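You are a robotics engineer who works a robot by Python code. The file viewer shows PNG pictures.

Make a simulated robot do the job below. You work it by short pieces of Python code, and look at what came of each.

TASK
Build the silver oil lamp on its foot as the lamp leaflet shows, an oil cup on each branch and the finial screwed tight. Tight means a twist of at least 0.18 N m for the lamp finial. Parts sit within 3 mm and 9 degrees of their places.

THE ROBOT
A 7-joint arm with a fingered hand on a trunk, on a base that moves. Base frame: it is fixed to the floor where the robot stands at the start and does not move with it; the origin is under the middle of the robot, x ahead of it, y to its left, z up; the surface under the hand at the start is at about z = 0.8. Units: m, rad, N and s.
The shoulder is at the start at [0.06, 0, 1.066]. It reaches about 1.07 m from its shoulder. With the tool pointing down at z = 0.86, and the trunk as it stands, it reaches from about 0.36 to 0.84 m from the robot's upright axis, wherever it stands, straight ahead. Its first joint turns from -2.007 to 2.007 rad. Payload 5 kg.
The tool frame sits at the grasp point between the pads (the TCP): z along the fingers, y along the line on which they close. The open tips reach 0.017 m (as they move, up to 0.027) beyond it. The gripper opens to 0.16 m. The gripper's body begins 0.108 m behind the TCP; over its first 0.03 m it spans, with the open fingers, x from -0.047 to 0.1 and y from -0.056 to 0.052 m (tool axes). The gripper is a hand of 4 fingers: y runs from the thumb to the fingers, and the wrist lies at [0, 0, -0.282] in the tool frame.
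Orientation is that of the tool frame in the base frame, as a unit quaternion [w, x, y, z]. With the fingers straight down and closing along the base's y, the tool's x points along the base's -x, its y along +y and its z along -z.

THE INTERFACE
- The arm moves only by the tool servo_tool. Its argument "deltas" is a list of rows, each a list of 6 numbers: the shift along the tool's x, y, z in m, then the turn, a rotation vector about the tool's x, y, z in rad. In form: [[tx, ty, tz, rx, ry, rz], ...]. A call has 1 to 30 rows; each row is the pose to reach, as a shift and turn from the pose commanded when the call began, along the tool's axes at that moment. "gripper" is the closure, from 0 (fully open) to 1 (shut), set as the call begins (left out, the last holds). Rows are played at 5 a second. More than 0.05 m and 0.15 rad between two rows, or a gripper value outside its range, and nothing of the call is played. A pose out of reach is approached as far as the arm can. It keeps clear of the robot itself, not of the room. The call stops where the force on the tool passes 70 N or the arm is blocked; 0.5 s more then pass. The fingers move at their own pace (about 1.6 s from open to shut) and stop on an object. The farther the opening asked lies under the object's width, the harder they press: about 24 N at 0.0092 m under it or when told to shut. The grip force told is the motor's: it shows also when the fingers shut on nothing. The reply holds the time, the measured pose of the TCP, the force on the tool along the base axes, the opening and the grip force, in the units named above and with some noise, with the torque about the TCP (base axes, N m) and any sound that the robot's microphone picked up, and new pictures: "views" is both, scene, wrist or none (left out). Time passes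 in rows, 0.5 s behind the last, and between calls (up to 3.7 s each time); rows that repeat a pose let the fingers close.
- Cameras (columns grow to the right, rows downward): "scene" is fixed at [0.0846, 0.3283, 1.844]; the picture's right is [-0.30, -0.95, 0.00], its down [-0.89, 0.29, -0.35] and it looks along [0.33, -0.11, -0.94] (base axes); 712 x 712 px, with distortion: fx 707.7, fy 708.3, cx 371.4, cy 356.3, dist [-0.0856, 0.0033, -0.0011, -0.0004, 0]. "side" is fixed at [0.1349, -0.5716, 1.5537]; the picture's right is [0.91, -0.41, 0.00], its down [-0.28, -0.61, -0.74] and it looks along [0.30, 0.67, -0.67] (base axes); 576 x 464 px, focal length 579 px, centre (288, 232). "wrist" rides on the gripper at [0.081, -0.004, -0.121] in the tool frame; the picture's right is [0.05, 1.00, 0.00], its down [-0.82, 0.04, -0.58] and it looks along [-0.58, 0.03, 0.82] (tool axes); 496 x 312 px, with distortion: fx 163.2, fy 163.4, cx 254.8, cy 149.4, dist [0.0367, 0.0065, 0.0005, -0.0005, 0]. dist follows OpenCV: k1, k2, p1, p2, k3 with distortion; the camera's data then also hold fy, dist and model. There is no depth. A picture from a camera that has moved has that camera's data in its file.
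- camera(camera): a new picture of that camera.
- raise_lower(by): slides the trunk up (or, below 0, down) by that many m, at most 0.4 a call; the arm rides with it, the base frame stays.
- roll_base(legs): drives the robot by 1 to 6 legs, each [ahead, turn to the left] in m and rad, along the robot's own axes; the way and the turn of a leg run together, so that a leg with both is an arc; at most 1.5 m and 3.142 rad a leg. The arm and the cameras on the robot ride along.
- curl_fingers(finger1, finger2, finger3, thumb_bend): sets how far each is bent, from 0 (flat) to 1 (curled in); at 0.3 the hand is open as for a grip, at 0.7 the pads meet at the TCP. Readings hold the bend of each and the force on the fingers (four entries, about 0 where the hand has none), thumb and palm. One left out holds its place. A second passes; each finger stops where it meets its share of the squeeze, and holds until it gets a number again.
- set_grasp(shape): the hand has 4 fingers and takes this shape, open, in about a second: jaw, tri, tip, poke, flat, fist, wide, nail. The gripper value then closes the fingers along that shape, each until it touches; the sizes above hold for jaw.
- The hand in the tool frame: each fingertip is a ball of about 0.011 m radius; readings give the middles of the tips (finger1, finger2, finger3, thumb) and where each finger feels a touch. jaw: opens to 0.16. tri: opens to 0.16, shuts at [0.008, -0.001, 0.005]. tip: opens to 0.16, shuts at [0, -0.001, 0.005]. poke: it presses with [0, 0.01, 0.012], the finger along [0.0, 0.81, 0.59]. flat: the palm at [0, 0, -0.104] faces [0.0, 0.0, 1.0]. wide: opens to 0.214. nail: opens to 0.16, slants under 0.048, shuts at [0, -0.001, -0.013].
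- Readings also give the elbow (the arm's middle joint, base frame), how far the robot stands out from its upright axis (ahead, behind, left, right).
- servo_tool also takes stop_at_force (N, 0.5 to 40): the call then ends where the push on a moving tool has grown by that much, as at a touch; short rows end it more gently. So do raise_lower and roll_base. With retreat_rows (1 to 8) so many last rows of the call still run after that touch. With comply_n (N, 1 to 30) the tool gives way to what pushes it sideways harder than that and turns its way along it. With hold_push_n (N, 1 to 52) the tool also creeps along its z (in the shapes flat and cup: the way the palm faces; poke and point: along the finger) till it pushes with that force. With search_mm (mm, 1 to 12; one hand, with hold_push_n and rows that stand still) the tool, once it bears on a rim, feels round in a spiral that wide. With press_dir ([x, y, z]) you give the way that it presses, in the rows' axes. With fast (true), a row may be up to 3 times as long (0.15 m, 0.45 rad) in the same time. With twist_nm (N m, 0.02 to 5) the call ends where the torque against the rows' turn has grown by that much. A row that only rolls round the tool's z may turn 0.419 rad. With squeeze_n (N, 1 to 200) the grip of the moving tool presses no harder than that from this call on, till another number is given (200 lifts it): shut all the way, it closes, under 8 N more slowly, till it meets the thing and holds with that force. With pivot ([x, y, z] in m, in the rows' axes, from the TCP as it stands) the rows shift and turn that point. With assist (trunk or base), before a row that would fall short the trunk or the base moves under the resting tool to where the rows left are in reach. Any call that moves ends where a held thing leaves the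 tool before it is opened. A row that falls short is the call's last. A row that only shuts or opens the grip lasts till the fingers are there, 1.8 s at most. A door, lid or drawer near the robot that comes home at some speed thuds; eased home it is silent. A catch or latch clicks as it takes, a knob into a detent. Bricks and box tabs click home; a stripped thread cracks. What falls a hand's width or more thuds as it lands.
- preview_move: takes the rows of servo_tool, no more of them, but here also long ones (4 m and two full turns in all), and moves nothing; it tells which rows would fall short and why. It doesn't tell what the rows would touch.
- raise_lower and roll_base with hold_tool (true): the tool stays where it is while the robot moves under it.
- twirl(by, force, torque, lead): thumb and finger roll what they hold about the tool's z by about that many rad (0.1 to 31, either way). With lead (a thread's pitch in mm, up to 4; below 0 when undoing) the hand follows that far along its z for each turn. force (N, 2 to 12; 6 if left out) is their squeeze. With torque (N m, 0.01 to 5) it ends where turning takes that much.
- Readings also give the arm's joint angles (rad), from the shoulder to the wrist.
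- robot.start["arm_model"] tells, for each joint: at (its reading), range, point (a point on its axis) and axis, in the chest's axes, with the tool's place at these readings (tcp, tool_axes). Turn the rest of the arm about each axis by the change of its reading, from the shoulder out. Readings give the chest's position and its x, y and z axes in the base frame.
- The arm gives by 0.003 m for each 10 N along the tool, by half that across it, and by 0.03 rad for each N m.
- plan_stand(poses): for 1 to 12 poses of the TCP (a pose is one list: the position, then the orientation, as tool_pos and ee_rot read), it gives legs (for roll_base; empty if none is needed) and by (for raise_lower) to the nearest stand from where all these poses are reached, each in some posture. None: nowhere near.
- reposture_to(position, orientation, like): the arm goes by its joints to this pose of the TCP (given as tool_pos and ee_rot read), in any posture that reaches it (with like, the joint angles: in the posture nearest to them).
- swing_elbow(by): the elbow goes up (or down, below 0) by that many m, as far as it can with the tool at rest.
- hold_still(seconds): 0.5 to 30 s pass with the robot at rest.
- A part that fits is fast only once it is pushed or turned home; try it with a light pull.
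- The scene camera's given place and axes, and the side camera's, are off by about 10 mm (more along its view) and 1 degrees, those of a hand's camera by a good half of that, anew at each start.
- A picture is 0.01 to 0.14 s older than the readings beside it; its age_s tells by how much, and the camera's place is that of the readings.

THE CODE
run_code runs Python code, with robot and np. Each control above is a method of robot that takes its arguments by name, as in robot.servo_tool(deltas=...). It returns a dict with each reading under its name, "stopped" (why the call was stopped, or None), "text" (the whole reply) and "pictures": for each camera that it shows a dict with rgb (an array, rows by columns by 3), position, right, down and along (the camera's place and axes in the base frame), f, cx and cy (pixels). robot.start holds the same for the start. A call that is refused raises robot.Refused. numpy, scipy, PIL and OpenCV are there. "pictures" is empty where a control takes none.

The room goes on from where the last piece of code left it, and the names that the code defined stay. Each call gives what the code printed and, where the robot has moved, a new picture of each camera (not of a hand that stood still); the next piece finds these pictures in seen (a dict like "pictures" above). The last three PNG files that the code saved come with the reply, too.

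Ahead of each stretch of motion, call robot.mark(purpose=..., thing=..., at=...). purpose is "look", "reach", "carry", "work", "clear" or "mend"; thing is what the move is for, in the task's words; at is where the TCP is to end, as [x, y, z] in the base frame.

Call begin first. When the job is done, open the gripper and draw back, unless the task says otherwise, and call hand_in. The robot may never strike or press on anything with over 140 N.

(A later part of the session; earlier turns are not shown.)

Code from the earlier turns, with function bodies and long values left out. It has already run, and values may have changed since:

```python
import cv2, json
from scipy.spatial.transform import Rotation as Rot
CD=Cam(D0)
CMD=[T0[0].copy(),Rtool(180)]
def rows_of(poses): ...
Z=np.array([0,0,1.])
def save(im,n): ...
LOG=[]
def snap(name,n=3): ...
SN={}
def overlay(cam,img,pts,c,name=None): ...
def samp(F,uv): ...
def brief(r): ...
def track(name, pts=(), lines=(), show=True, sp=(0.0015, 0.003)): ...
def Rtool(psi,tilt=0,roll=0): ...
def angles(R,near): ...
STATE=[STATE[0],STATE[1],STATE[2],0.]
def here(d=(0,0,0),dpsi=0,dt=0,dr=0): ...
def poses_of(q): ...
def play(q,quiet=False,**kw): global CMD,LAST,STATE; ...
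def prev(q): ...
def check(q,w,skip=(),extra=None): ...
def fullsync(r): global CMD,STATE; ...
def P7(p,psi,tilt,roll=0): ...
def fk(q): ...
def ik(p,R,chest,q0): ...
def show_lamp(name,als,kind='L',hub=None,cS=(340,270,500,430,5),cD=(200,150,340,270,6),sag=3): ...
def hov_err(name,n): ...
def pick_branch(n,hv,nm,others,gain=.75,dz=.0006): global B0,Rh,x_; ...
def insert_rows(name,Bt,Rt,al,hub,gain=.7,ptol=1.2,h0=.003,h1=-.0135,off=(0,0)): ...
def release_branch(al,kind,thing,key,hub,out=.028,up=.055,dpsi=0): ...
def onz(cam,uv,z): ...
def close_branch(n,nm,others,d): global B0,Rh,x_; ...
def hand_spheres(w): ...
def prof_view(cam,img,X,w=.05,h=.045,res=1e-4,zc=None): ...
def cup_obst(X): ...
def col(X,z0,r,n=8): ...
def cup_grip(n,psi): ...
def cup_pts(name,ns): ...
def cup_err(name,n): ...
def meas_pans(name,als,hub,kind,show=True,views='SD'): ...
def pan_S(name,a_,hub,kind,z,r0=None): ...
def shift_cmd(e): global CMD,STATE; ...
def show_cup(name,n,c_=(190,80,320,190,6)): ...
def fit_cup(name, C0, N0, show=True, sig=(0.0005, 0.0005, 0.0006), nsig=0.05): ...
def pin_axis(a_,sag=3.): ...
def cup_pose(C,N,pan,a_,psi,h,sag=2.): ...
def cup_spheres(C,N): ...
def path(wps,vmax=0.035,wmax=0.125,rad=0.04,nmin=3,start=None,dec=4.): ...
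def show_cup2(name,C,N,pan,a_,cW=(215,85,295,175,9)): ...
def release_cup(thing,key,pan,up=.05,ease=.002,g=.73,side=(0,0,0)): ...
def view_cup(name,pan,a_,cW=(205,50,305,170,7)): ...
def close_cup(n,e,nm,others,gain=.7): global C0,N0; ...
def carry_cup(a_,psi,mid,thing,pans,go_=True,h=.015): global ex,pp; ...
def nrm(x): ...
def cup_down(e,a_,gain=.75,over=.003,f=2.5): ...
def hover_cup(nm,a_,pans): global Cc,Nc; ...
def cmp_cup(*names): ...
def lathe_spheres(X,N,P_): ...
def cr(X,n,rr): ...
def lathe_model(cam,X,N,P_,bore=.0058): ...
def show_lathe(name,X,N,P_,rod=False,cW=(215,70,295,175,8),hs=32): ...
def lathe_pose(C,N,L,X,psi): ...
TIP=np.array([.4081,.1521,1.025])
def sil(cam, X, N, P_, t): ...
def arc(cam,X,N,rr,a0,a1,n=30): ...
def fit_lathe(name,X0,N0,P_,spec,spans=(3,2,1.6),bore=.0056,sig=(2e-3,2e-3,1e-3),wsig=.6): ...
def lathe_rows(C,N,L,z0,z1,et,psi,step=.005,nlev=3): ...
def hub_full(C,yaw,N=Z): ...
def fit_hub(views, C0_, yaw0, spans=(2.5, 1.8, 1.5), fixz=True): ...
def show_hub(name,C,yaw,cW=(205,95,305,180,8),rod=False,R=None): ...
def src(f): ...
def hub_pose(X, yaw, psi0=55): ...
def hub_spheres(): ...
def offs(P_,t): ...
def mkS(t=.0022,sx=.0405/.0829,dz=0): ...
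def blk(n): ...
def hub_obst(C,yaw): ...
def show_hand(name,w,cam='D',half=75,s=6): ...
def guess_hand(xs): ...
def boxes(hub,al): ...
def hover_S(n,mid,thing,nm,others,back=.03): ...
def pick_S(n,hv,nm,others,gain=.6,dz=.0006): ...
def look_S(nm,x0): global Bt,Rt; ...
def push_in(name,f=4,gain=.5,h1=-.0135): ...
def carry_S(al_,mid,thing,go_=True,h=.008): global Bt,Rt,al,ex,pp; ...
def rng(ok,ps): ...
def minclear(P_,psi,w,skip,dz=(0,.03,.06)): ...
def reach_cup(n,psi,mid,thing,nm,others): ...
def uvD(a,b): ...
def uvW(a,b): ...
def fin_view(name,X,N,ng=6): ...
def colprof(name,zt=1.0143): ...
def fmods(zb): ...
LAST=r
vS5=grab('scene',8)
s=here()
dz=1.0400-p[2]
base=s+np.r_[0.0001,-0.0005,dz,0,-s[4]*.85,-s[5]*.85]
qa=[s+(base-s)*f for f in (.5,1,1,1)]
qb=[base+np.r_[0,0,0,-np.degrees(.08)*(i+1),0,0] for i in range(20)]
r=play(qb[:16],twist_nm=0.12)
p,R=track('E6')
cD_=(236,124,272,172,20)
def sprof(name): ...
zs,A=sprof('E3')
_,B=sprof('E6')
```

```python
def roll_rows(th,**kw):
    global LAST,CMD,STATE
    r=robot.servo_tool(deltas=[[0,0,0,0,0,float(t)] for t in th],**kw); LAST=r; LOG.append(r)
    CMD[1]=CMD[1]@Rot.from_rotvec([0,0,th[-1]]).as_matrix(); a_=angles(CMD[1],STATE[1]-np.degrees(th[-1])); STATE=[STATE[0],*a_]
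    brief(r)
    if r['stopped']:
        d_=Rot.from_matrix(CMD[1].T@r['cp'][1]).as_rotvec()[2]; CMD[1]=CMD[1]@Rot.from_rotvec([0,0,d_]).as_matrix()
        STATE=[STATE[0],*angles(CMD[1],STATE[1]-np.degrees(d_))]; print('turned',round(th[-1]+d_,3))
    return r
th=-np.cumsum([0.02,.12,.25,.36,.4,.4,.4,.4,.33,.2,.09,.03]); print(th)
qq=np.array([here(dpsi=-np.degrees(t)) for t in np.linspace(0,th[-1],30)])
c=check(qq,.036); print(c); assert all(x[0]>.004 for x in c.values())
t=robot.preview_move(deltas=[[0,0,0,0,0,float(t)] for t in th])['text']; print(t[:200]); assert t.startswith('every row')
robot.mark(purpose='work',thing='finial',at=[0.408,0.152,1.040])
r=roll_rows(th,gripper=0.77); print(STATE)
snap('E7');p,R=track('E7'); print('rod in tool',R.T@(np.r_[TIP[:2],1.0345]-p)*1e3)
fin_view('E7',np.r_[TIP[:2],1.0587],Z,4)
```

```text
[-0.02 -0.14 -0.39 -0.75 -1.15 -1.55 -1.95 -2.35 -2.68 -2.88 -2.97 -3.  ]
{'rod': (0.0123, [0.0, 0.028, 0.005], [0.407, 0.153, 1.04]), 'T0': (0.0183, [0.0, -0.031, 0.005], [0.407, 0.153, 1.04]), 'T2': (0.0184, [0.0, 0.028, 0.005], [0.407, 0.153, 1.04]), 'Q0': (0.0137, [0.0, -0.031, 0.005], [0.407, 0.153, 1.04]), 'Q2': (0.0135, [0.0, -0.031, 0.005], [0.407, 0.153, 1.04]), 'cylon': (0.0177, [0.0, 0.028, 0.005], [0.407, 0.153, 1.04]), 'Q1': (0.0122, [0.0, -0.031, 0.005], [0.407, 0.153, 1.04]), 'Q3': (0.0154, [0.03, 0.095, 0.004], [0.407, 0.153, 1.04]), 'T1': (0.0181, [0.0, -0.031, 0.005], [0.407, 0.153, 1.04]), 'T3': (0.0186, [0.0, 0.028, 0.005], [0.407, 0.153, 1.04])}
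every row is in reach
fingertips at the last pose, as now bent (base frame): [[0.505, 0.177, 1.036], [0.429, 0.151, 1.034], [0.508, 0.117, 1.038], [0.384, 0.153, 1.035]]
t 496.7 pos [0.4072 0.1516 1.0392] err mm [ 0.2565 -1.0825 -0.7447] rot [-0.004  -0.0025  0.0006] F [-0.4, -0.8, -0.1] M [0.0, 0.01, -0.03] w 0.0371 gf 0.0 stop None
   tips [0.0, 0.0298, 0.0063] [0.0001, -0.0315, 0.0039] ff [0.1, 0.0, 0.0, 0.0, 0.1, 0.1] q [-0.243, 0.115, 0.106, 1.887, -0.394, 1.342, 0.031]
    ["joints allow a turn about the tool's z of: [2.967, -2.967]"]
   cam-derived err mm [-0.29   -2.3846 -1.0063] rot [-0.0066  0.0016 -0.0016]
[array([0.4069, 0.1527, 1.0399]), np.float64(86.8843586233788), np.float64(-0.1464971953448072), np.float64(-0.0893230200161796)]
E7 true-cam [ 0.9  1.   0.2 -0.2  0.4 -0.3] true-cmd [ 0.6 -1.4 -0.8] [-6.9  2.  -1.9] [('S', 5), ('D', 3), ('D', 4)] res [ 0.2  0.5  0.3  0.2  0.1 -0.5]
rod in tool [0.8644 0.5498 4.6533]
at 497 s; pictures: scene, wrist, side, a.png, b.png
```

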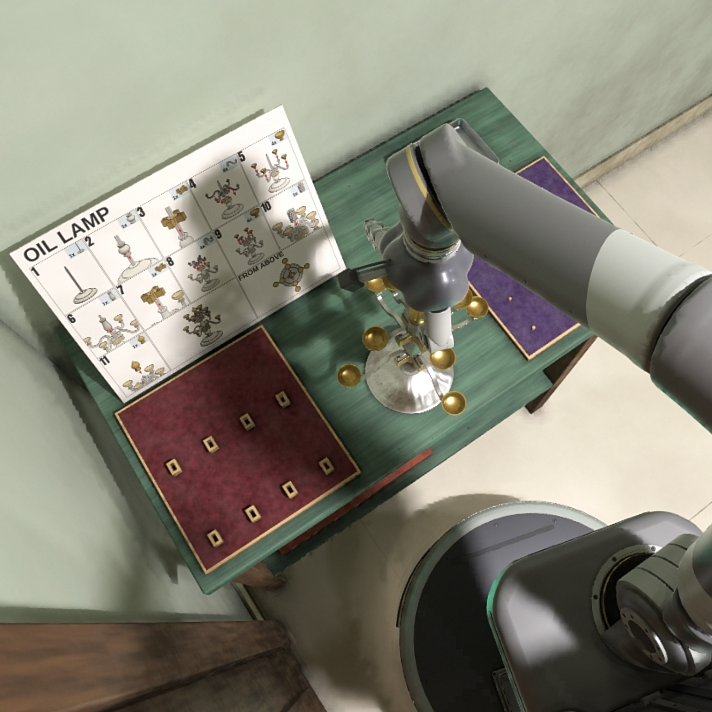

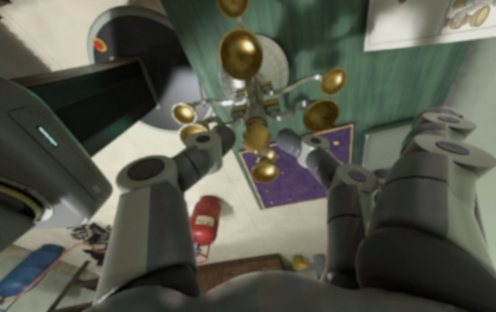

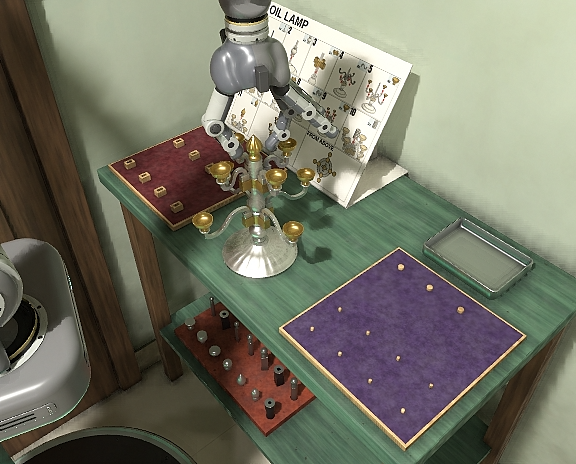

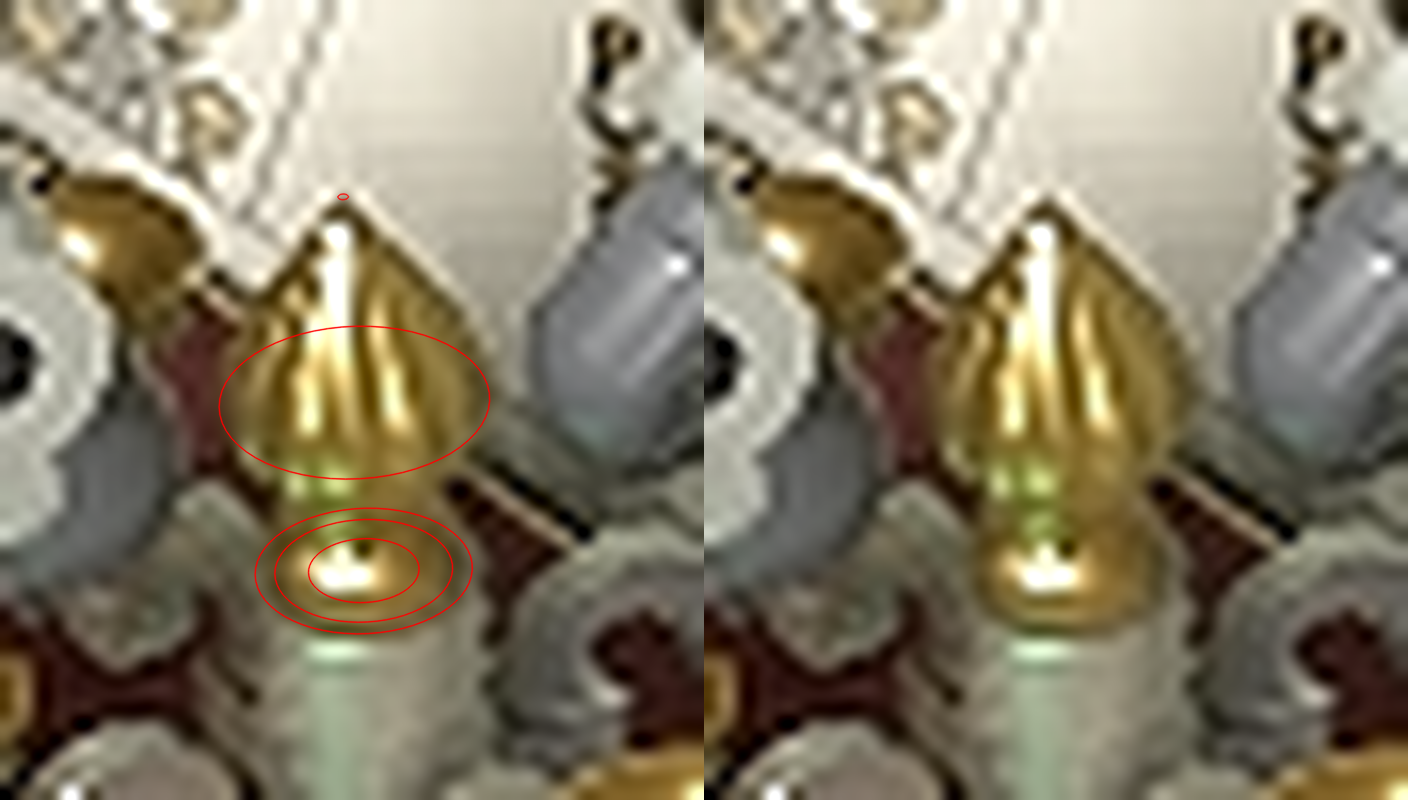

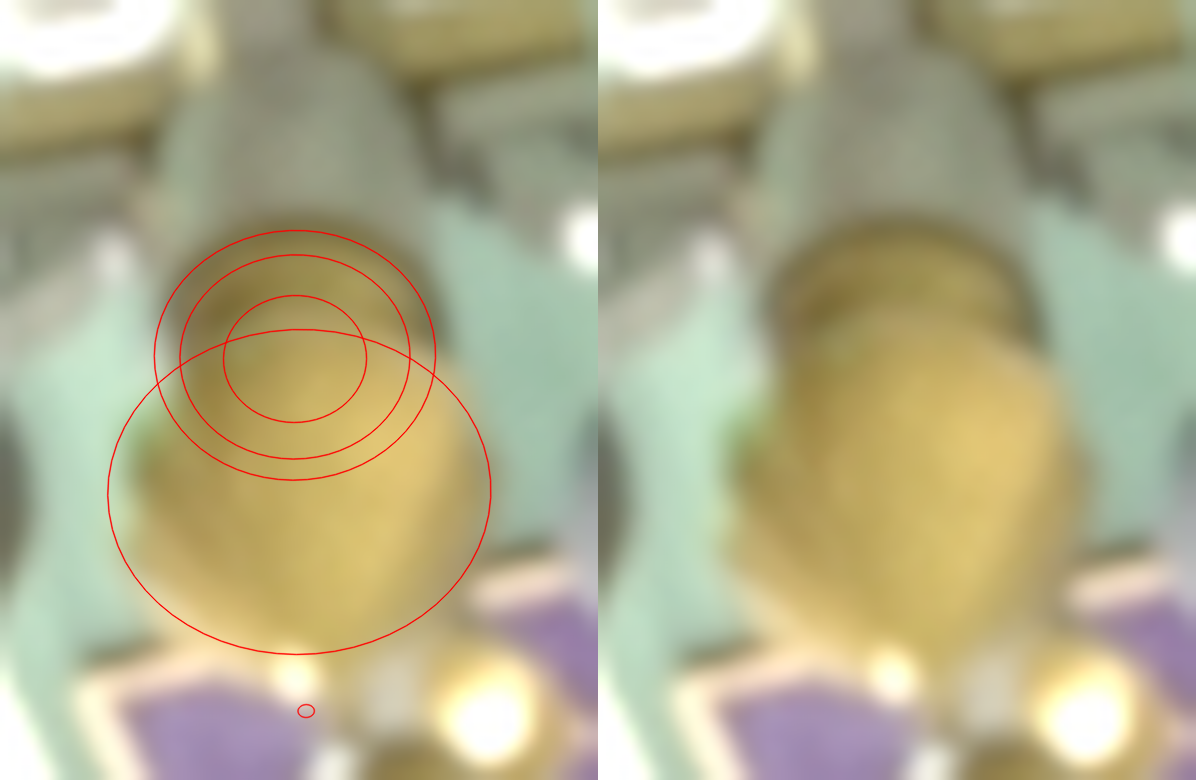

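```python
def turn(ang,step,d=(0,0,0),**kw):
    global CMD,STATE
    n=int(np.ceil(ang/step-1e-6)); th=np.linspace(0,ang,n+1)[1:]; p0=STATE[0].copy(); d=np.asarray(d,float)
    q=[here(d*t/ang,-np.degrees(t)) for t in th]; ps0=STATE[1]
    r=play(q,**kw)
    if r['stopped']:
        ps=angles(r['cp'][1],STATE[1])[0]; f=np.radians(ps0-ps)/ang
        STATE[1]=ps; STATE[0]=p0+d*f; CMD=[STATE[0].copy(),Rtool(*STATE[1:4])]; print('turned',round(f*ang,3))
    return r
d=np.array([.0002,.0008,0])
r=play([here(d)]*3,gripper=1,squeeze_n=16)
r=turn(2.9,.1,-d-Z*.0004,twist_nm=0.12)
print(r['text'])
```

```text
t 498.6 pos [0.4085 0.152  1.0405] err mm [ 1.3565 -1.4825  0.5553] rot [-0.004  -0.0025 -0.0065] F [0.4, -0.2, 0.7] M [-0.02, 0.01, -0.07] w 0.0233 gf 15.9 stop None
   tips [0.0001, 0.0208, 0.0066] [-0.0002, -0.0235, 0.0041] ff [0.0, 14.5, 0.1, 0.0, 13.8, 0.0] q [-0.243, 0.117, 0.106, 1.885, -0.396, 1.346, 0.031]
    ['mean force: [0.37, -0.56, 0.23]', 'touch: [-, [0.0009, 0.0139, 0.0064], -, [0.0001, -0.014, 0.0051]]', "joints allow a turn about the tool's z of: [2.967, -2.967]"]
   cam-derived err mm [ 0.4403 -3.4479 -0.8656] rot [-0.0047  0.0015 -0.0051]
t 504.8 pos [0.4087 0.154  1.0397] err mm [1.7565 1.3175 0.1553] rot [-0.0013 -0.0029 -0.0031] F [0.1, 2.8, 2.5] M [0.02, -0.03, 0.03] w 0.0229 gf 15.7 stop None
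   tips [0.0001, 0.0208, 0.0066] [-0.0002, -0.0235, 0.0041] ff [0.0, 14.8, 0.0, 0.1, 15.5, 0.0] q [-0.41, 0.119, -0.072, 1.881, -0.374, 1.347, 2.911]
    ['touch: [-, [0.001, 0.0138, 0.0048], -, [-0.0005, -0.0142, 0.0048]]', "joints allow a turn about the tool's z of: [0.0, -5.934]"]
   cam-derived err mm [ 1.6645  1.2483 -0.5198] rot [ 0.0001 -0.0043 -0.0022]
time: 504.8
tool_pos: [0.4087, 0.154, 1.0397]
ee_rot: [0.001, 0.769, -0.639, 0.002]
contact_force: [0.1, 2.8, 2.5]
moment: [0.02, -0.03, 0.03]
grip_width: 0.0229
gripper_force: 15.7
shape: tip
bend: [0.27, 0.65, 0.27, 0.64]
finger forces: [0.0, 14.8, 0.0, 0.1, 15.5, 0.0]
fingertips: [[0.0307, 0.0948, 0.0045], [0.0001, 0.0208, 0.0066], [-0.0298, 0.0947, 0.0046], [-0.0002, -0.0235, 0.0041]]
touch: [-, [0.001, 0.0138, 0.0048], -, [-0.0005, -0.0142, 0.0048]]
joint angles: [-0.41, 0.119, -0.072, 1.881, -0.374, 1.347, 2.911]
elbow: [0.0546, 0.0279, 1.4478]
joints allow a turn about the tool's z of: [0.0, -5.934]
trunk travel left (down, up): [-0.679, 0.311]
robot x, y, heading: [-0.0887, 0.0002, -0.004]
stands out: [0.572, 0.302, 0.345, 0.345]
chest position: [-0.0851, -0.0006, 1.0703]
chest axes: [[1.0, -0.0019, 0.0001], [0.0019, 1.0, -0.0003], [-0.0001, 0.0003, 1.0]]
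at 505 s; pictures: scene, wrist, side
```

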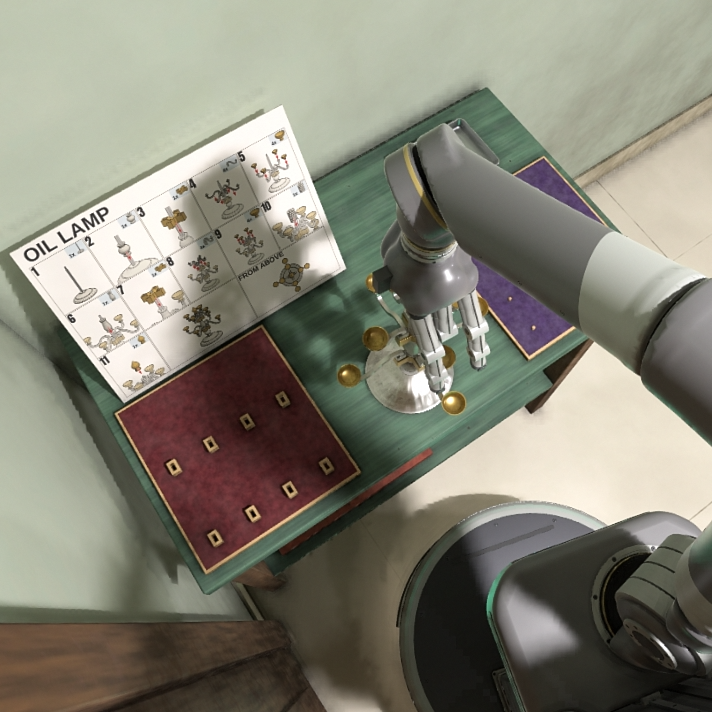

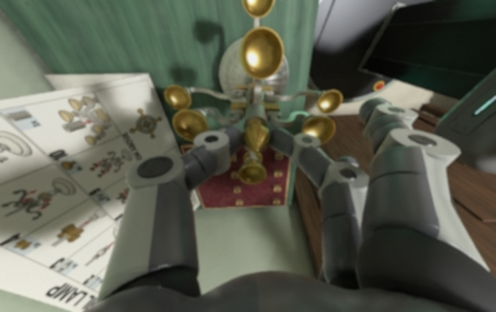

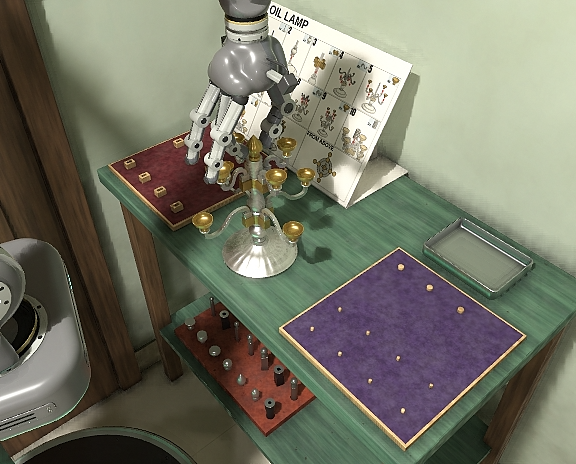

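```python
snap('E8');p,R=track('E8')
fin_view('E8',np.r_[TIP[:2],1.0587],Z,8)
save(np.hstack([overlay(CD,SN[k]['D8']['rgb'],{},cD_) for k in('E6','E8')]),'c.png')
from scipy.ndimage import map_coordinates
def cone_edge(name):
    # apparent height of the cone's outline, from the step between finial and paper
    F=SN[name]['D8']['rgb'].astype(float)[...,2]; out=[]
    for x in range(251,257):
        col=F[129:143,x]; bg=np.median(col[:3]); fg=col[np.argmax(col<bg*.35):][:3].mean()
        k=np.argmax(col<(bg+fg)/2); out.append(129+k-1+(col[k-1]-(bg+fg)/2)/(col[k-1]-col[k]))
    return np.array(out)
for k in('E3','E6','E7','E8'): c=cone_edge(k); print(k,np.round(c,2),round(c.mean(),2))
print(np.linalg.norm(CD.proj(np.r_[TIP[:2],1.058])-CD.proj(np.r_[TIP[:2],1.059])))
```

```text
E8 true-cam [-0.3 -0.9  0.8  0.4 -0.3  0.7] true-cmd [1.4 0.4 0.3] [ 0.5 -4.6 -1.6] [('S', 2), ('S', 3), ('D', 0), ('D', 1)] res [-0.8  0.8  0.6 -0.7 -0.2  0.5  0.3 -0.5]
E3 [134.13 132.69 132.37 133.22 134.25 135.16] 133.64
E6 [136.14 134.63 133.88 134.69 135.59 136.56] 135.25
E7 [135.72 134.26 133.15 134.62 135.66 136.43] 134.98
E8 [136.32 135.02 134.2  134.97 135.88 136.93] 135.55
0.5438889715608056
at 505 s; pictures: a.png, b.png, c.png
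```

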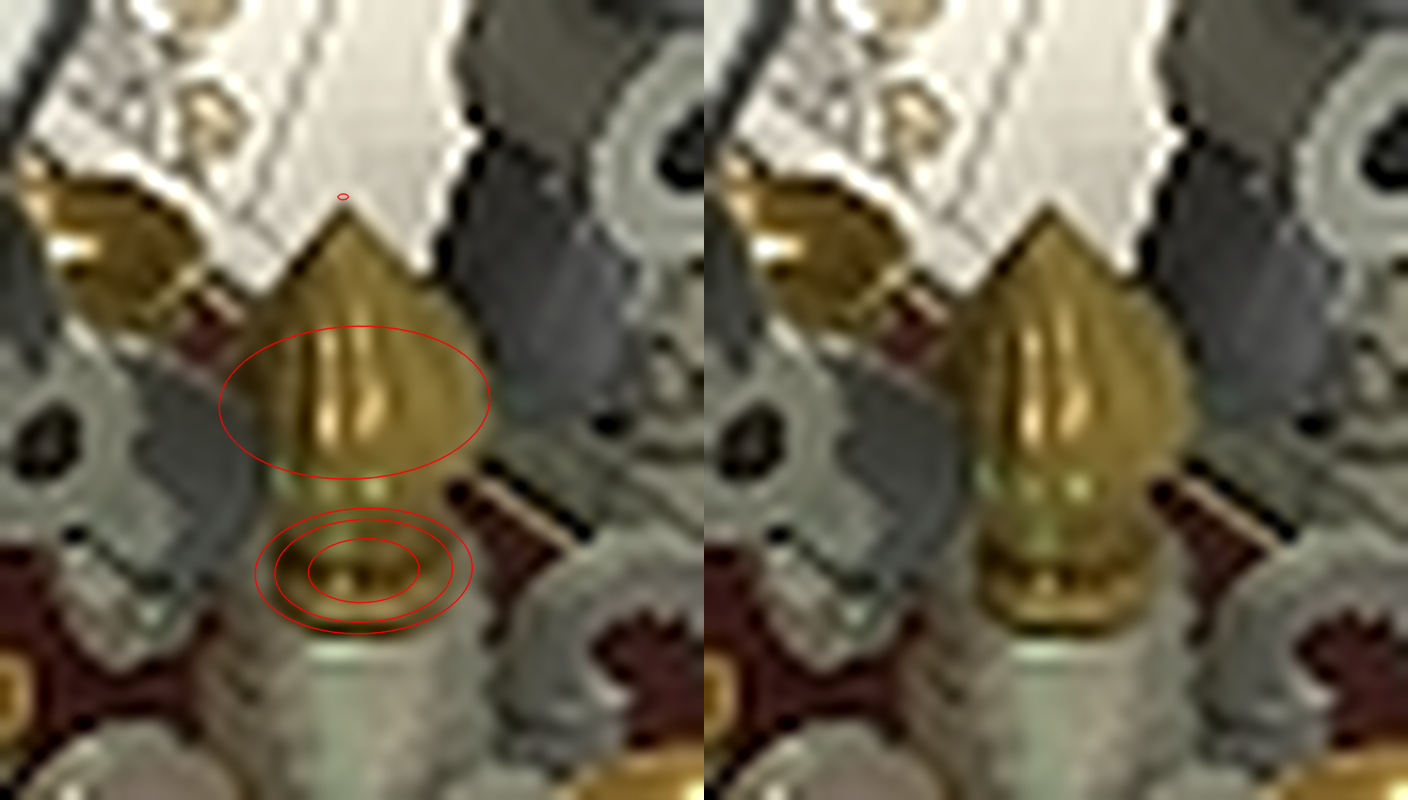

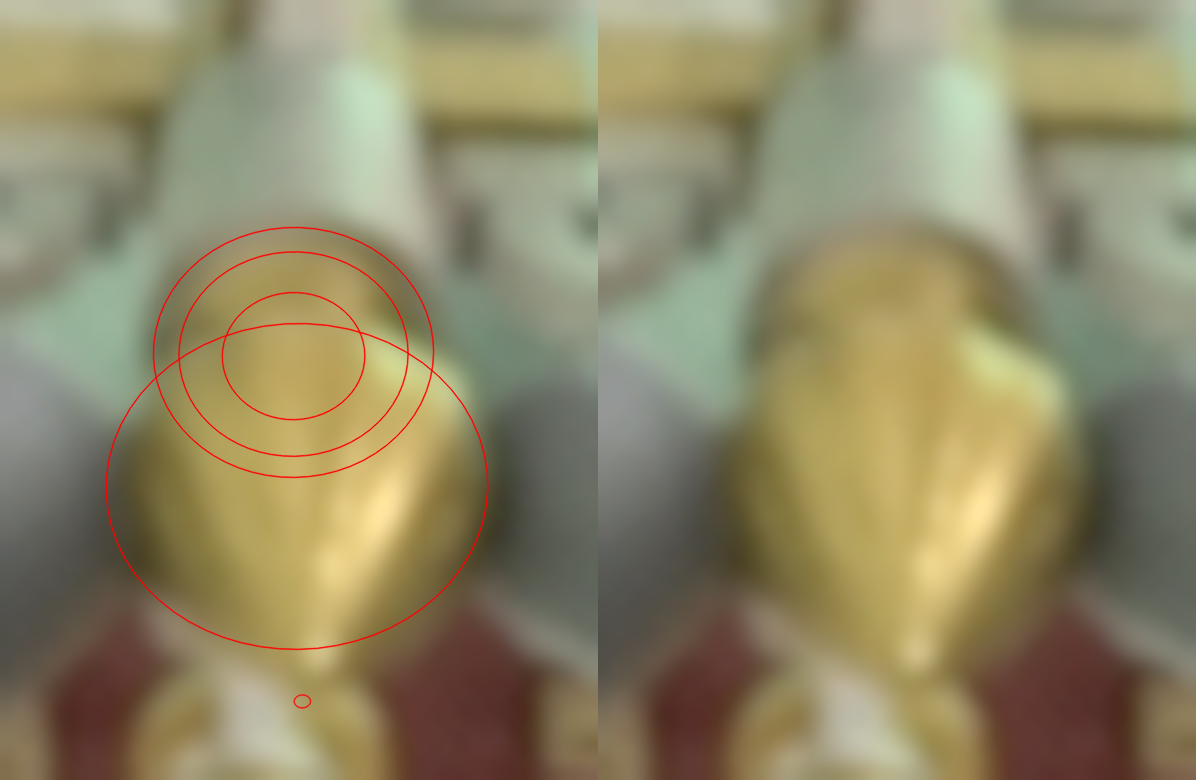

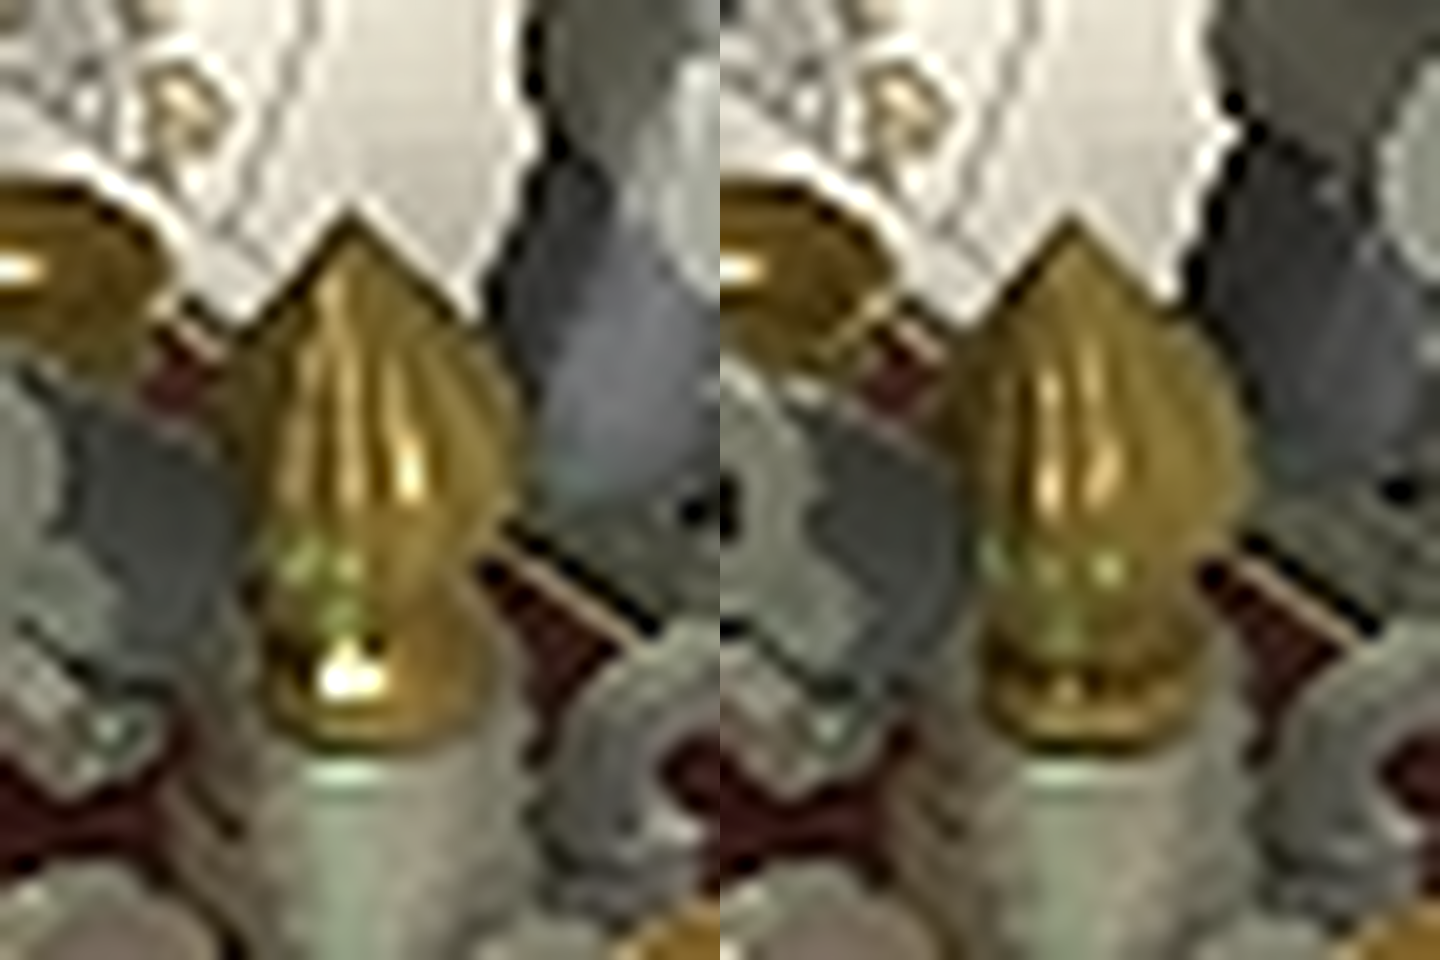

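```python
th=-np.cumsum([0.02,.12,.25,.36,.4,.4,.4,.36,.3,.18,.08,.03])
r=roll_rows(th,gripper=0.77)
r=play([here(np.array([.0002,.0008,0]))]*3,gripper=1,squeeze_n=16)
r=turn(2.9,.1,np.array([-.0001,-.0002,-.0003]),twist_nm=0.12)
print(r['text'])
```

```text
t 507.5 pos [0.4079 0.152  1.0391] err mm [ 0.9565 -0.6825 -0.4447] rot [-0.0042  0.0006  0.002 ] F [-0.1, 0.2, 0.0] M [0.0, -0.03, 0.0] w 0.0367 gf 0.2 stop None
   tips [-0.0005, 0.0293, 0.0061] [0.0001, -0.0314, 0.0037] ff [0.0, 0.1, 0.0, 0.1, 0.0, 0.0] q [-0.237, 0.122, 0.117, 1.88, -0.405, 1.353, 0.033]
    ["joints allow a turn about the tool's z of: [2.967, -2.967]"]
   cam-derived err mm [-0.4429 -1.796  -0.3914] rot [-0.0039  0.0045  0.0011]
t 509.7 pos [0.4086 0.1519 1.0377] err mm [ 1.4565 -1.5825 -1.8447] rot [-0.0042  0.0005 -0.0036] F [2.9, 1.1, 0.1] M [0.02, -0.02, 0.05] w 0.0235 gf 15.5 stop None
   tips [0.0002, 0.021, 0.0061] [-0.0001, -0.0246, 0.0042] ff [0.0, 16.1, 0.1, 0.1, 13.4, 0.0] q [-0.239, 0.122, 0.117, 1.88, -0.405, 1.351, 0.037]
    ['mean force: [0.04, 0.19, -0.06]', 'touch: [-, [-0.0004, 0.0144, 0.0037], -, [-0.0003, -0.0135, 0.0035]]', "joints allow a turn about the tool's z of: [2.967, -2.967]"]
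   cam-derived err mm [ 0.7328 -0.8637 -0.2363] rot [-0.007   0.0055 -0.0013]
t 516.1 pos [0.4091 0.1523 1.0377] err mm [ 2.0565 -0.9825 -1.5447] rot [-0.003   0.0002  0.0838] F [-0.3, -1.8, -0.8] M [0.01, -0.05, 0.08] w 0.0227 gf 16.2 stop stopped in row 29: the torque grew by the amount asked; the commanded pose is now the measured one
   tips [0.0002, 0.021, 0.0061] [-0.0001, -0.0246, 0.0042] ff [0.0, 15.4, 0.1, 0.0, 13.9, 0.0] q [-0.398, 0.12, -0.063, 1.885, -0.372, 1.34, 2.824]
    ['touch: [-, [0.0005, 0.0137, 0.0035], -, [-0.001, -0.0144, 0.0039]]', "joints allow a turn about the tool's z of: [0.175, -5.934]", 'stopped in row 29: the torque grew by the amount asked; the commanded pose is now the measured one']
   cam-derived err mm [ 1.8561 -1.3143 -2.0748] rot [-0.0037 -0.0032  0.0838]
turned 2.816
time: 516.1
tool_pos: [0.4091, 0.1523, 1.0377]
ee_rot: [0.0, 0.796, -0.605, 0.0]
contact_force: [-0.3, -1.8, -0.8]
moment: [0.01, -0.05, 0.08]
grip_width: 0.0227
gripper_force: 16.2
shape: tip
bend: [0.26, 0.65, 0.19, 0.64]
finger forces: [0.0, 15.4, 0.1, 0.0, 13.9, 0.0]
fingertips: [[0.0293, 0.0956, 0.0054], [0.0002, 0.021, 0.0061], [-0.0299, 0.1033, 0.0016], [-0.0001, -0.0246, 0.0042]]
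touch: [-, [0.0005, 0.0137, 0.0035], -, [-0.001, -0.0144, 0.0039]]
joint angles: [-0.398, 0.12, -0.063, 1.885, -0.372, 1.34, 2.824]
elbow: [0.0566, 0.0311, 1.4493]
joints allow a turn about the tool's z of: [0.175, -5.934]
trunk travel left (down, up): [-0.679, 0.311]
robot x, y, heading: [-0.0888, 0.0002, -0.004]
stands out: [0.572, 0.302, 0.345, 0.345]
chest position: [-0.0845, -0.0001, 1.0696]
chest axes: [[1.0, -0.0019, 0.0], [0.0019, 1.0, 0.0], [0.0, 0.0, 1.0]]
stopped in row 29: the torque grew by the amount asked; the commanded pose is now the measured one
at 516 s; pictures: scene, wrist, side
```

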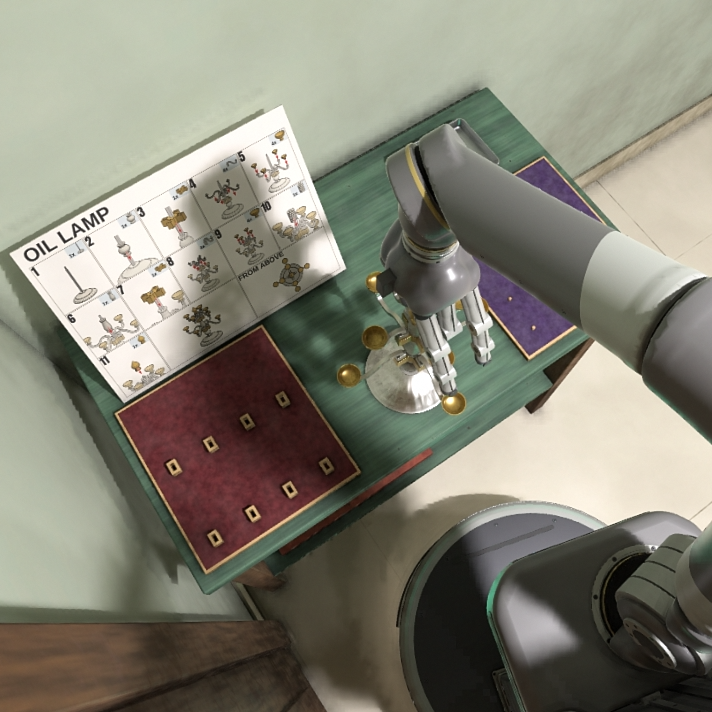

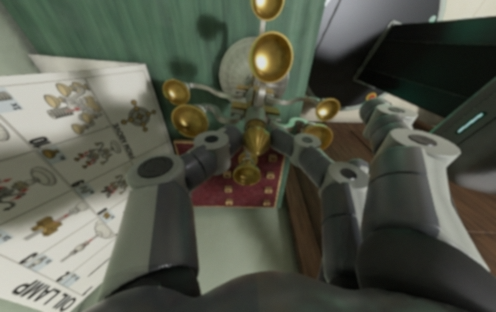

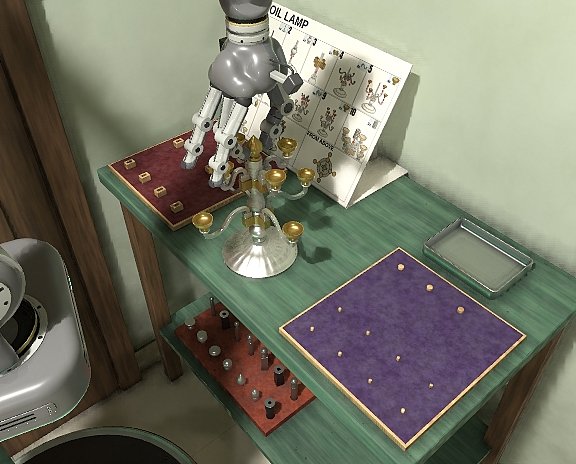

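```python
fullsync(r); print(STATE)
robot.mark(purpose='work',thing='finial',at=[0.408,0.152,1.038])
r=turn(.2,.025,twist_nm=0.19,gripper=1,squeeze_n=24)
print(r['text'])
ms=[]
for i in range(6):
    c=robot.camera(camera='side')
    if 'moment' in c: ms.append(c['moment'])
print(c.keys()); print(np.array(ms))
```

```text
[array([0.4089, 0.152 , 1.0372]), np.float64(-74.46952089594488), np.float64(-0.08302487458953937), np.float64(0.18251571444883283)]
t 518.8 pos [0.4093 0.1524 1.0373] err mm [0.4004 0.4318 0.1301] rot [0.0039 0.0062 0.0096] F [-0.7, -0.4, -0.6] M [0.0, -0.05, 0.23] w 0.0232 gf 23.7 stop None
   tips [0.0002, 0.021, 0.0061] [0.0003, -0.023, 0.0024] ff [0.0, 21.6, 0.0, 0.1, 21.1, 0.0] q [-0.407, 0.12, -0.075, 1.885, -0.365, 1.342, 3.009]
    ['touch: [-, [0.0011, 0.0142, 0.0036], -, [-0.0017, -0.0131, 0.0046]]', "joints allow a turn about the tool's z of: [0.0, -6.109]"]
   cam-derived err mm [ 0.2162 -0.8757  0.5333] rot [0.0027 0.0016 0.0089]
time: 518.8
tool_pos: [0.4093, 0.1524, 1.0373]
ee_rot: [0.0, 0.735, -0.678, -0.002]
contact_force: [-0.7, -0.4, -0.6]
moment: [0.0, -0.05, 0.23]
grip_width: 0.0232
gripper_force: 23.7
shape: tip
bend: [0.26, 0.65, 0.22, 0.64]
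finger forces: [0.0, 21.6, 0.0, 0.1, 21.1, 0.0]
fingertips: [[0.0293, 0.0956, 0.0054], [0.0002, 0.021, 0.0061], [-0.0297, 0.0997, 0.0024], [0.0003, -0.023, 0.0024]]
touch: [-, [0.0011, 0.0142, 0.0036], -, [-0.0017, -0.0131, 0.0046]]
joint angles: [-0.407, 0.12, -0.075, 1.885, -0.365, 1.342, 3.009]
elbow: [0.0557, 0.0327, 1.4485]
joints allow a turn about the tool's z of: [0.0, -6.109]
trunk travel left (down, up): [-0.679, 0.311]
robot x, y, heading: [-0.0888, 0.0002, -0.004]
stands out: [0.572, 0.302, 0.345, 0.345]
chest position: [-0.0844, -0.0001, 1.0695]
chest axes: [[1.0, -0.0019, -0.0002], [0.0019, 1.0, -0.0001], [0.0002, 0.0001, 1.0]]
dict_keys(['stopped', 'text', 'taken', 'pictures'])
[]
at 519 s; pictures: scene, wrist, side
```

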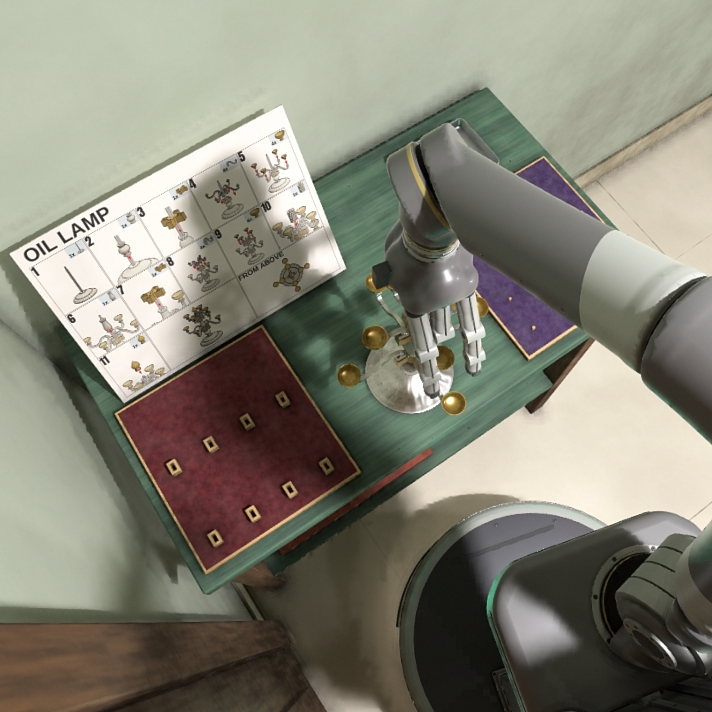

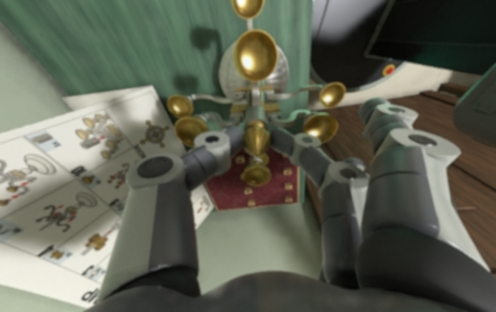

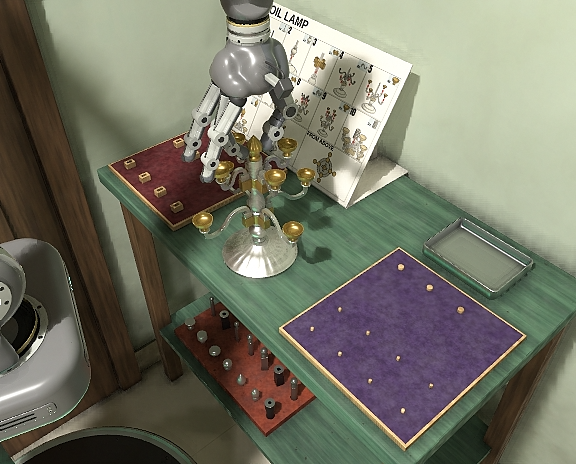

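```python
ms=[r['moment']]
for i in range(5):
    h=robot.hold_still(seconds=0.5); ms.append(h['moment'])
print(h['text']); ms=np.array(ms); print(ms, ms.mean(0))
free=np.array([x['moment'] for x in LOG[-60:] if x.get('gripper_force',1)<.5]); print('free-hand moment',len(free),free.mean(0),free.std(0))
```

```text
time: 521.3
tool_pos: [0.4093, 0.1524, 1.0373]
ee_rot: [0.0, 0.735, -0.678, -0.002]
contact_force: [-0.6, -1.0, 0.4]
mean force: [-0.54, -0.64, -0.17]
moment: [0.05, -0.05, 0.21]
grip_width: 0.0232
gripper_force: 23.8
shape: tip
bend: [0.26, 0.65, 0.22, 0.64]
finger forces: [0.0, 21.7, 0.0, 0.0, 21.3, 0.0]
fingertips: [[0.0293, 0.0956, 0.0054], [0.0002, 0.021, 0.0061], [-0.0297, 0.0997, 0.0024], [0.0003, -0.023, 0.0024]]
touch: [-, [0.0009, 0.0139, 0.0034], -, [-0.0014, -0.013, 0.0041]]
joint angles: [-0.408, 0.12, -0.075, 1.885, -0.365, 1.342, 3.009]
elbow: [0.0557, 0.0327, 1.4485]
trunk travel left (down, up): [-0.679, 0.311]
robot x, y, heading: [-0.0888, 0.0002, -0.004]
stands out: [0.572, 0.302, 0.345, 0.345]
chest position: [-0.0844, -0.0001, 1.0695]
chest axes: [[1.0, -0.002, -0.0001], [0.002, 1.0, -0.0001], [0.0001, 0.0001, 1.0]]
[[ 0.   -0.05  0.23]
 [-0.01 -0.08  0.24]
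 [-0.03 -0.03  0.21]
 [ 0.02 -0.09  0.25]
 [ 0.02 -0.03  0.22]
 [ 0.05 -0.05  0.21]] [ 0.0083 -0.055   0.2267]
free-hand moment 23 [-0.0022 -0.0022 -0.0035] [0.0161 0.0161 0.0241]
at 521 s; pictures: scene, wrist, side
```

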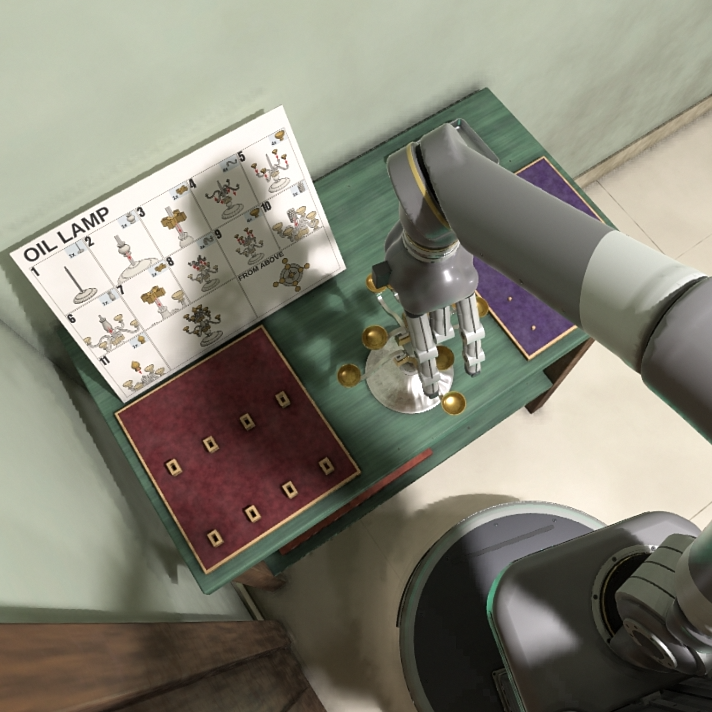

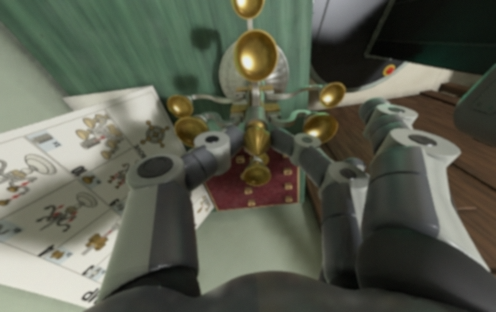

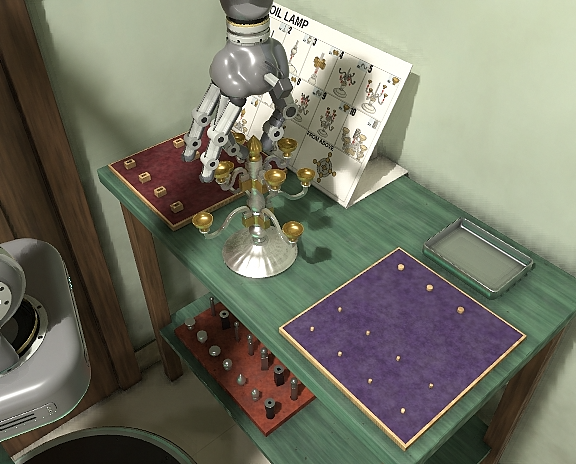

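```python
for a_ in(.04,.08,.12): print(a_,robot.preview_move(deltas=[[0,0,0,0,0,a_*(i+1)/4] for i in range(4)])['text'][:400])
print(robot.start['arm_model'])
```

```text
0.04 every row is in reach
fingertips at the last pose, as now bent (base frame): [[0.315, 0.119, 1.032], [0.388, 0.152, 1.031], [0.308, 0.179, 1.034], [0.432, 0.153, 1.034]]
0.08 every row is in reach
fingertips at the last pose, as now bent (base frame): [[0.313, 0.123, 1.032], [0.388, 0.153, 1.031], [0.309, 0.183, 1.034], [0.432, 0.152, 1.034]]
0.12 every row is in reach
fingertips at the last pose, as now bent (base frame): [[0.312, 0.127, 1.032], [0.388, 0.153, 1.031], [0.31, 0.187, 1.034], [0.432, 0.151, 1.034]]
{'at': [-0.0185, 0.31154, 0.20001, 1.56329, -0.50475, 1.51303, -1.7839], 'range': [[-1.95477, 1.95477], [-0.31416, 2.70526], [-2.56563, 2.56563], [0.03491, 2.56563], [-2.86234, 2.86234], [-2.86234, 2.86234], [-3.00197, 3.00197]], 'point': [[0.0599, -0.0001, -0.0999], [0.0599, -0.0001, 0.0001], [0.0955, 0.0006, 0.1105], [0.2152, 0.0106, 0.3565], [0.3442, 0.038, 0.3573], [0.5932, 0.0957, 0.2789], [0.5932, 0.0957, 0.2089]], 'axis': [[0.0001, 0.0001, -1.0], [-0.0186, 0.9998, 0.0001], [0.3065, 0.0056, 0.9519], [-0.2073, 0.9764, 0.061], [0.9313, 0.2161, -0.2932], [0.1833, 0.8464, -0.5], [0.0003, 0.0001, -1.0]], 'slides': [False, False, False, False, False, False, False], 'tcp': [0.5933, 0.0958, -0.0028], 'tool_axes': [[-1.0, 0.0001, -0.0003], [0.0001, 1.0, 0.0001], [0.0003, 0.0001, -1.0]]}
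at 521 s; pictures: scene, wrist, side
```

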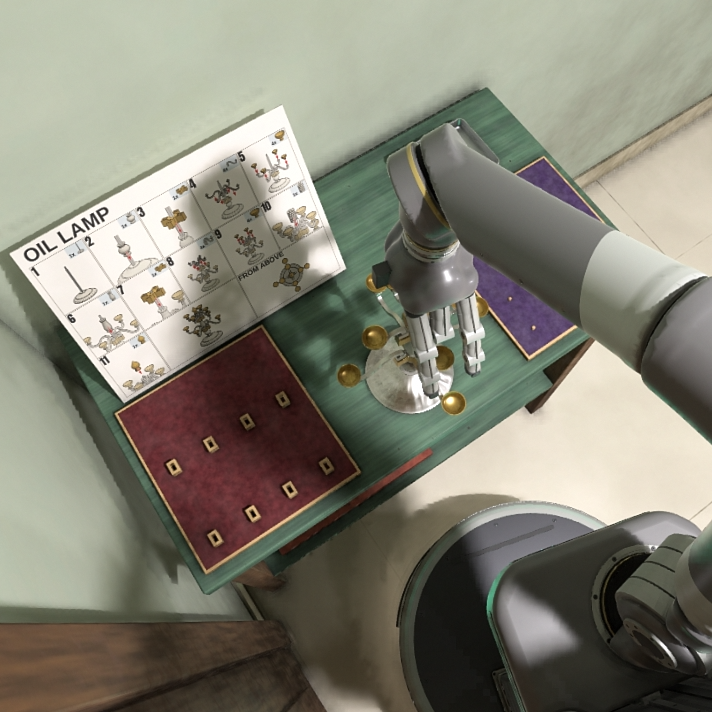

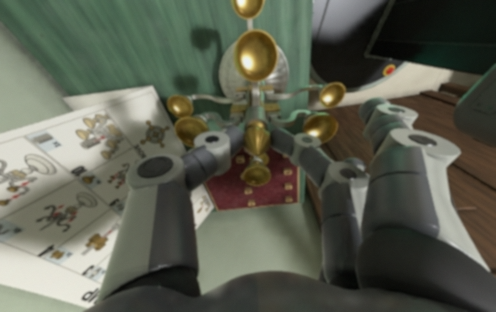

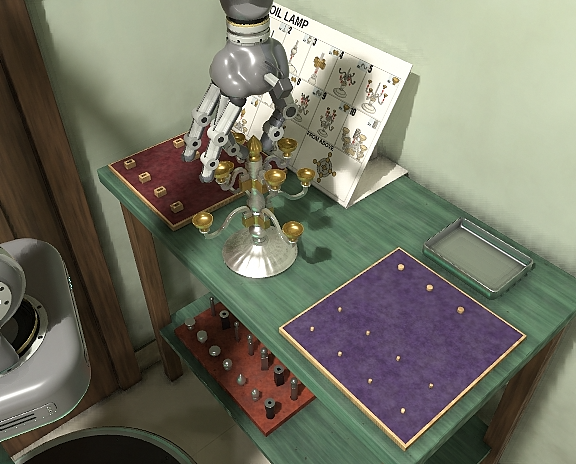

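```python
robot.mark(purpose='work',thing='finial',at=[0.408,0.152,1.038])
r=turn(.09,.015,twist_nm=0.08)
print(r['text'])
ms=[r['moment']]
for i in range(2):
    h=robot.hold_still(seconds=0.5); ms.append(h['moment'])
print(np.array(ms),np.mean(ms,0),h['mean force'] if 'mean force' in h else '')
```

```text
t 522.9 pos [0.4092 0.1523 1.0373] err mm [0.3004 0.3318 0.1301] rot [-0.0028  0.0018  0.0105] F [-0.3, 1.2, 0.4] M [0.06, 0.01, 0.2] w 0.0232 gf 24.0 stop None
   tips [0.0002, 0.021, 0.0061] [0.0003, -0.023, 0.0024] ff [0.0, 21.7, 0.0, 0.0, 21.0, 0.0] q [-1.025, 0.159, -0.747, 1.887, -0.265, 1.344, 3.005]
    ['touch: [-, [0.0016, 0.014, 0.0043], -, [-0.0004, -0.0128, 0.0039]]', "joints allow a turn about the tool's z of: [0.0, -6.109]"]
   cam-derived err mm [-1.2405 -0.9838  0.5154] rot [-0.0022 -0.0015  0.0104]
time: 522.9
tool_pos: [0.4092, 0.1523, 1.0373]
ee_rot: [-0.001, -0.704, 0.71, -0.002]
contact_force: [-0.3, 1.2, 0.4]
moment: [0.06, 0.01, 0.2]
grip_width: 0.0232
gripper_force: 24.0
shape: tip
bend: [0.26, 0.65, 0.22, 0.64]
finger forces: [0.0, 21.7, 0.0, 0.0, 21.0, 0.0]
fingertips: [[0.0293, 0.0956, 0.0054], [0.0002, 0.021, 0.0061], [-0.0297, 0.0997, 0.0024], [0.0003, -0.023, 0.0024]]
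touch: [-, [0.0016, 0.014, 0.0043], -, [-0.0004, -0.0128, 0.0039]]
joint angles: [-1.025, 0.159, -0.747, 1.887, -0.265, 1.344, 3.005]
elbow: [0.0458, 0.0655, 1.4464]
joints allow a turn about the tool's z of: [0.0, -6.109]
trunk travel left (down, up): [-0.679, 0.311]
robot x, y, heading: [-0.0888, 0.0002, -0.004]
stands out: [0.571, 0.302, 0.345, 0.345]
chest position: [-0.0838, 0.0001, 1.0707]
chest axes: [[1.0, -0.002, -0.0001], [0.002, 1.0, 0.0], [0.0001, 0.0, 1.0]]
[[ 0.06  0.01  0.2 ]
 [ 0.   -0.07  0.25]
 [ 0.03 -0.04  0.28]] [ 0.03   -0.0333  0.2433] [-0.9, -0.16, 0.14]
at 524 s; pictures: scene, wrist, side
```

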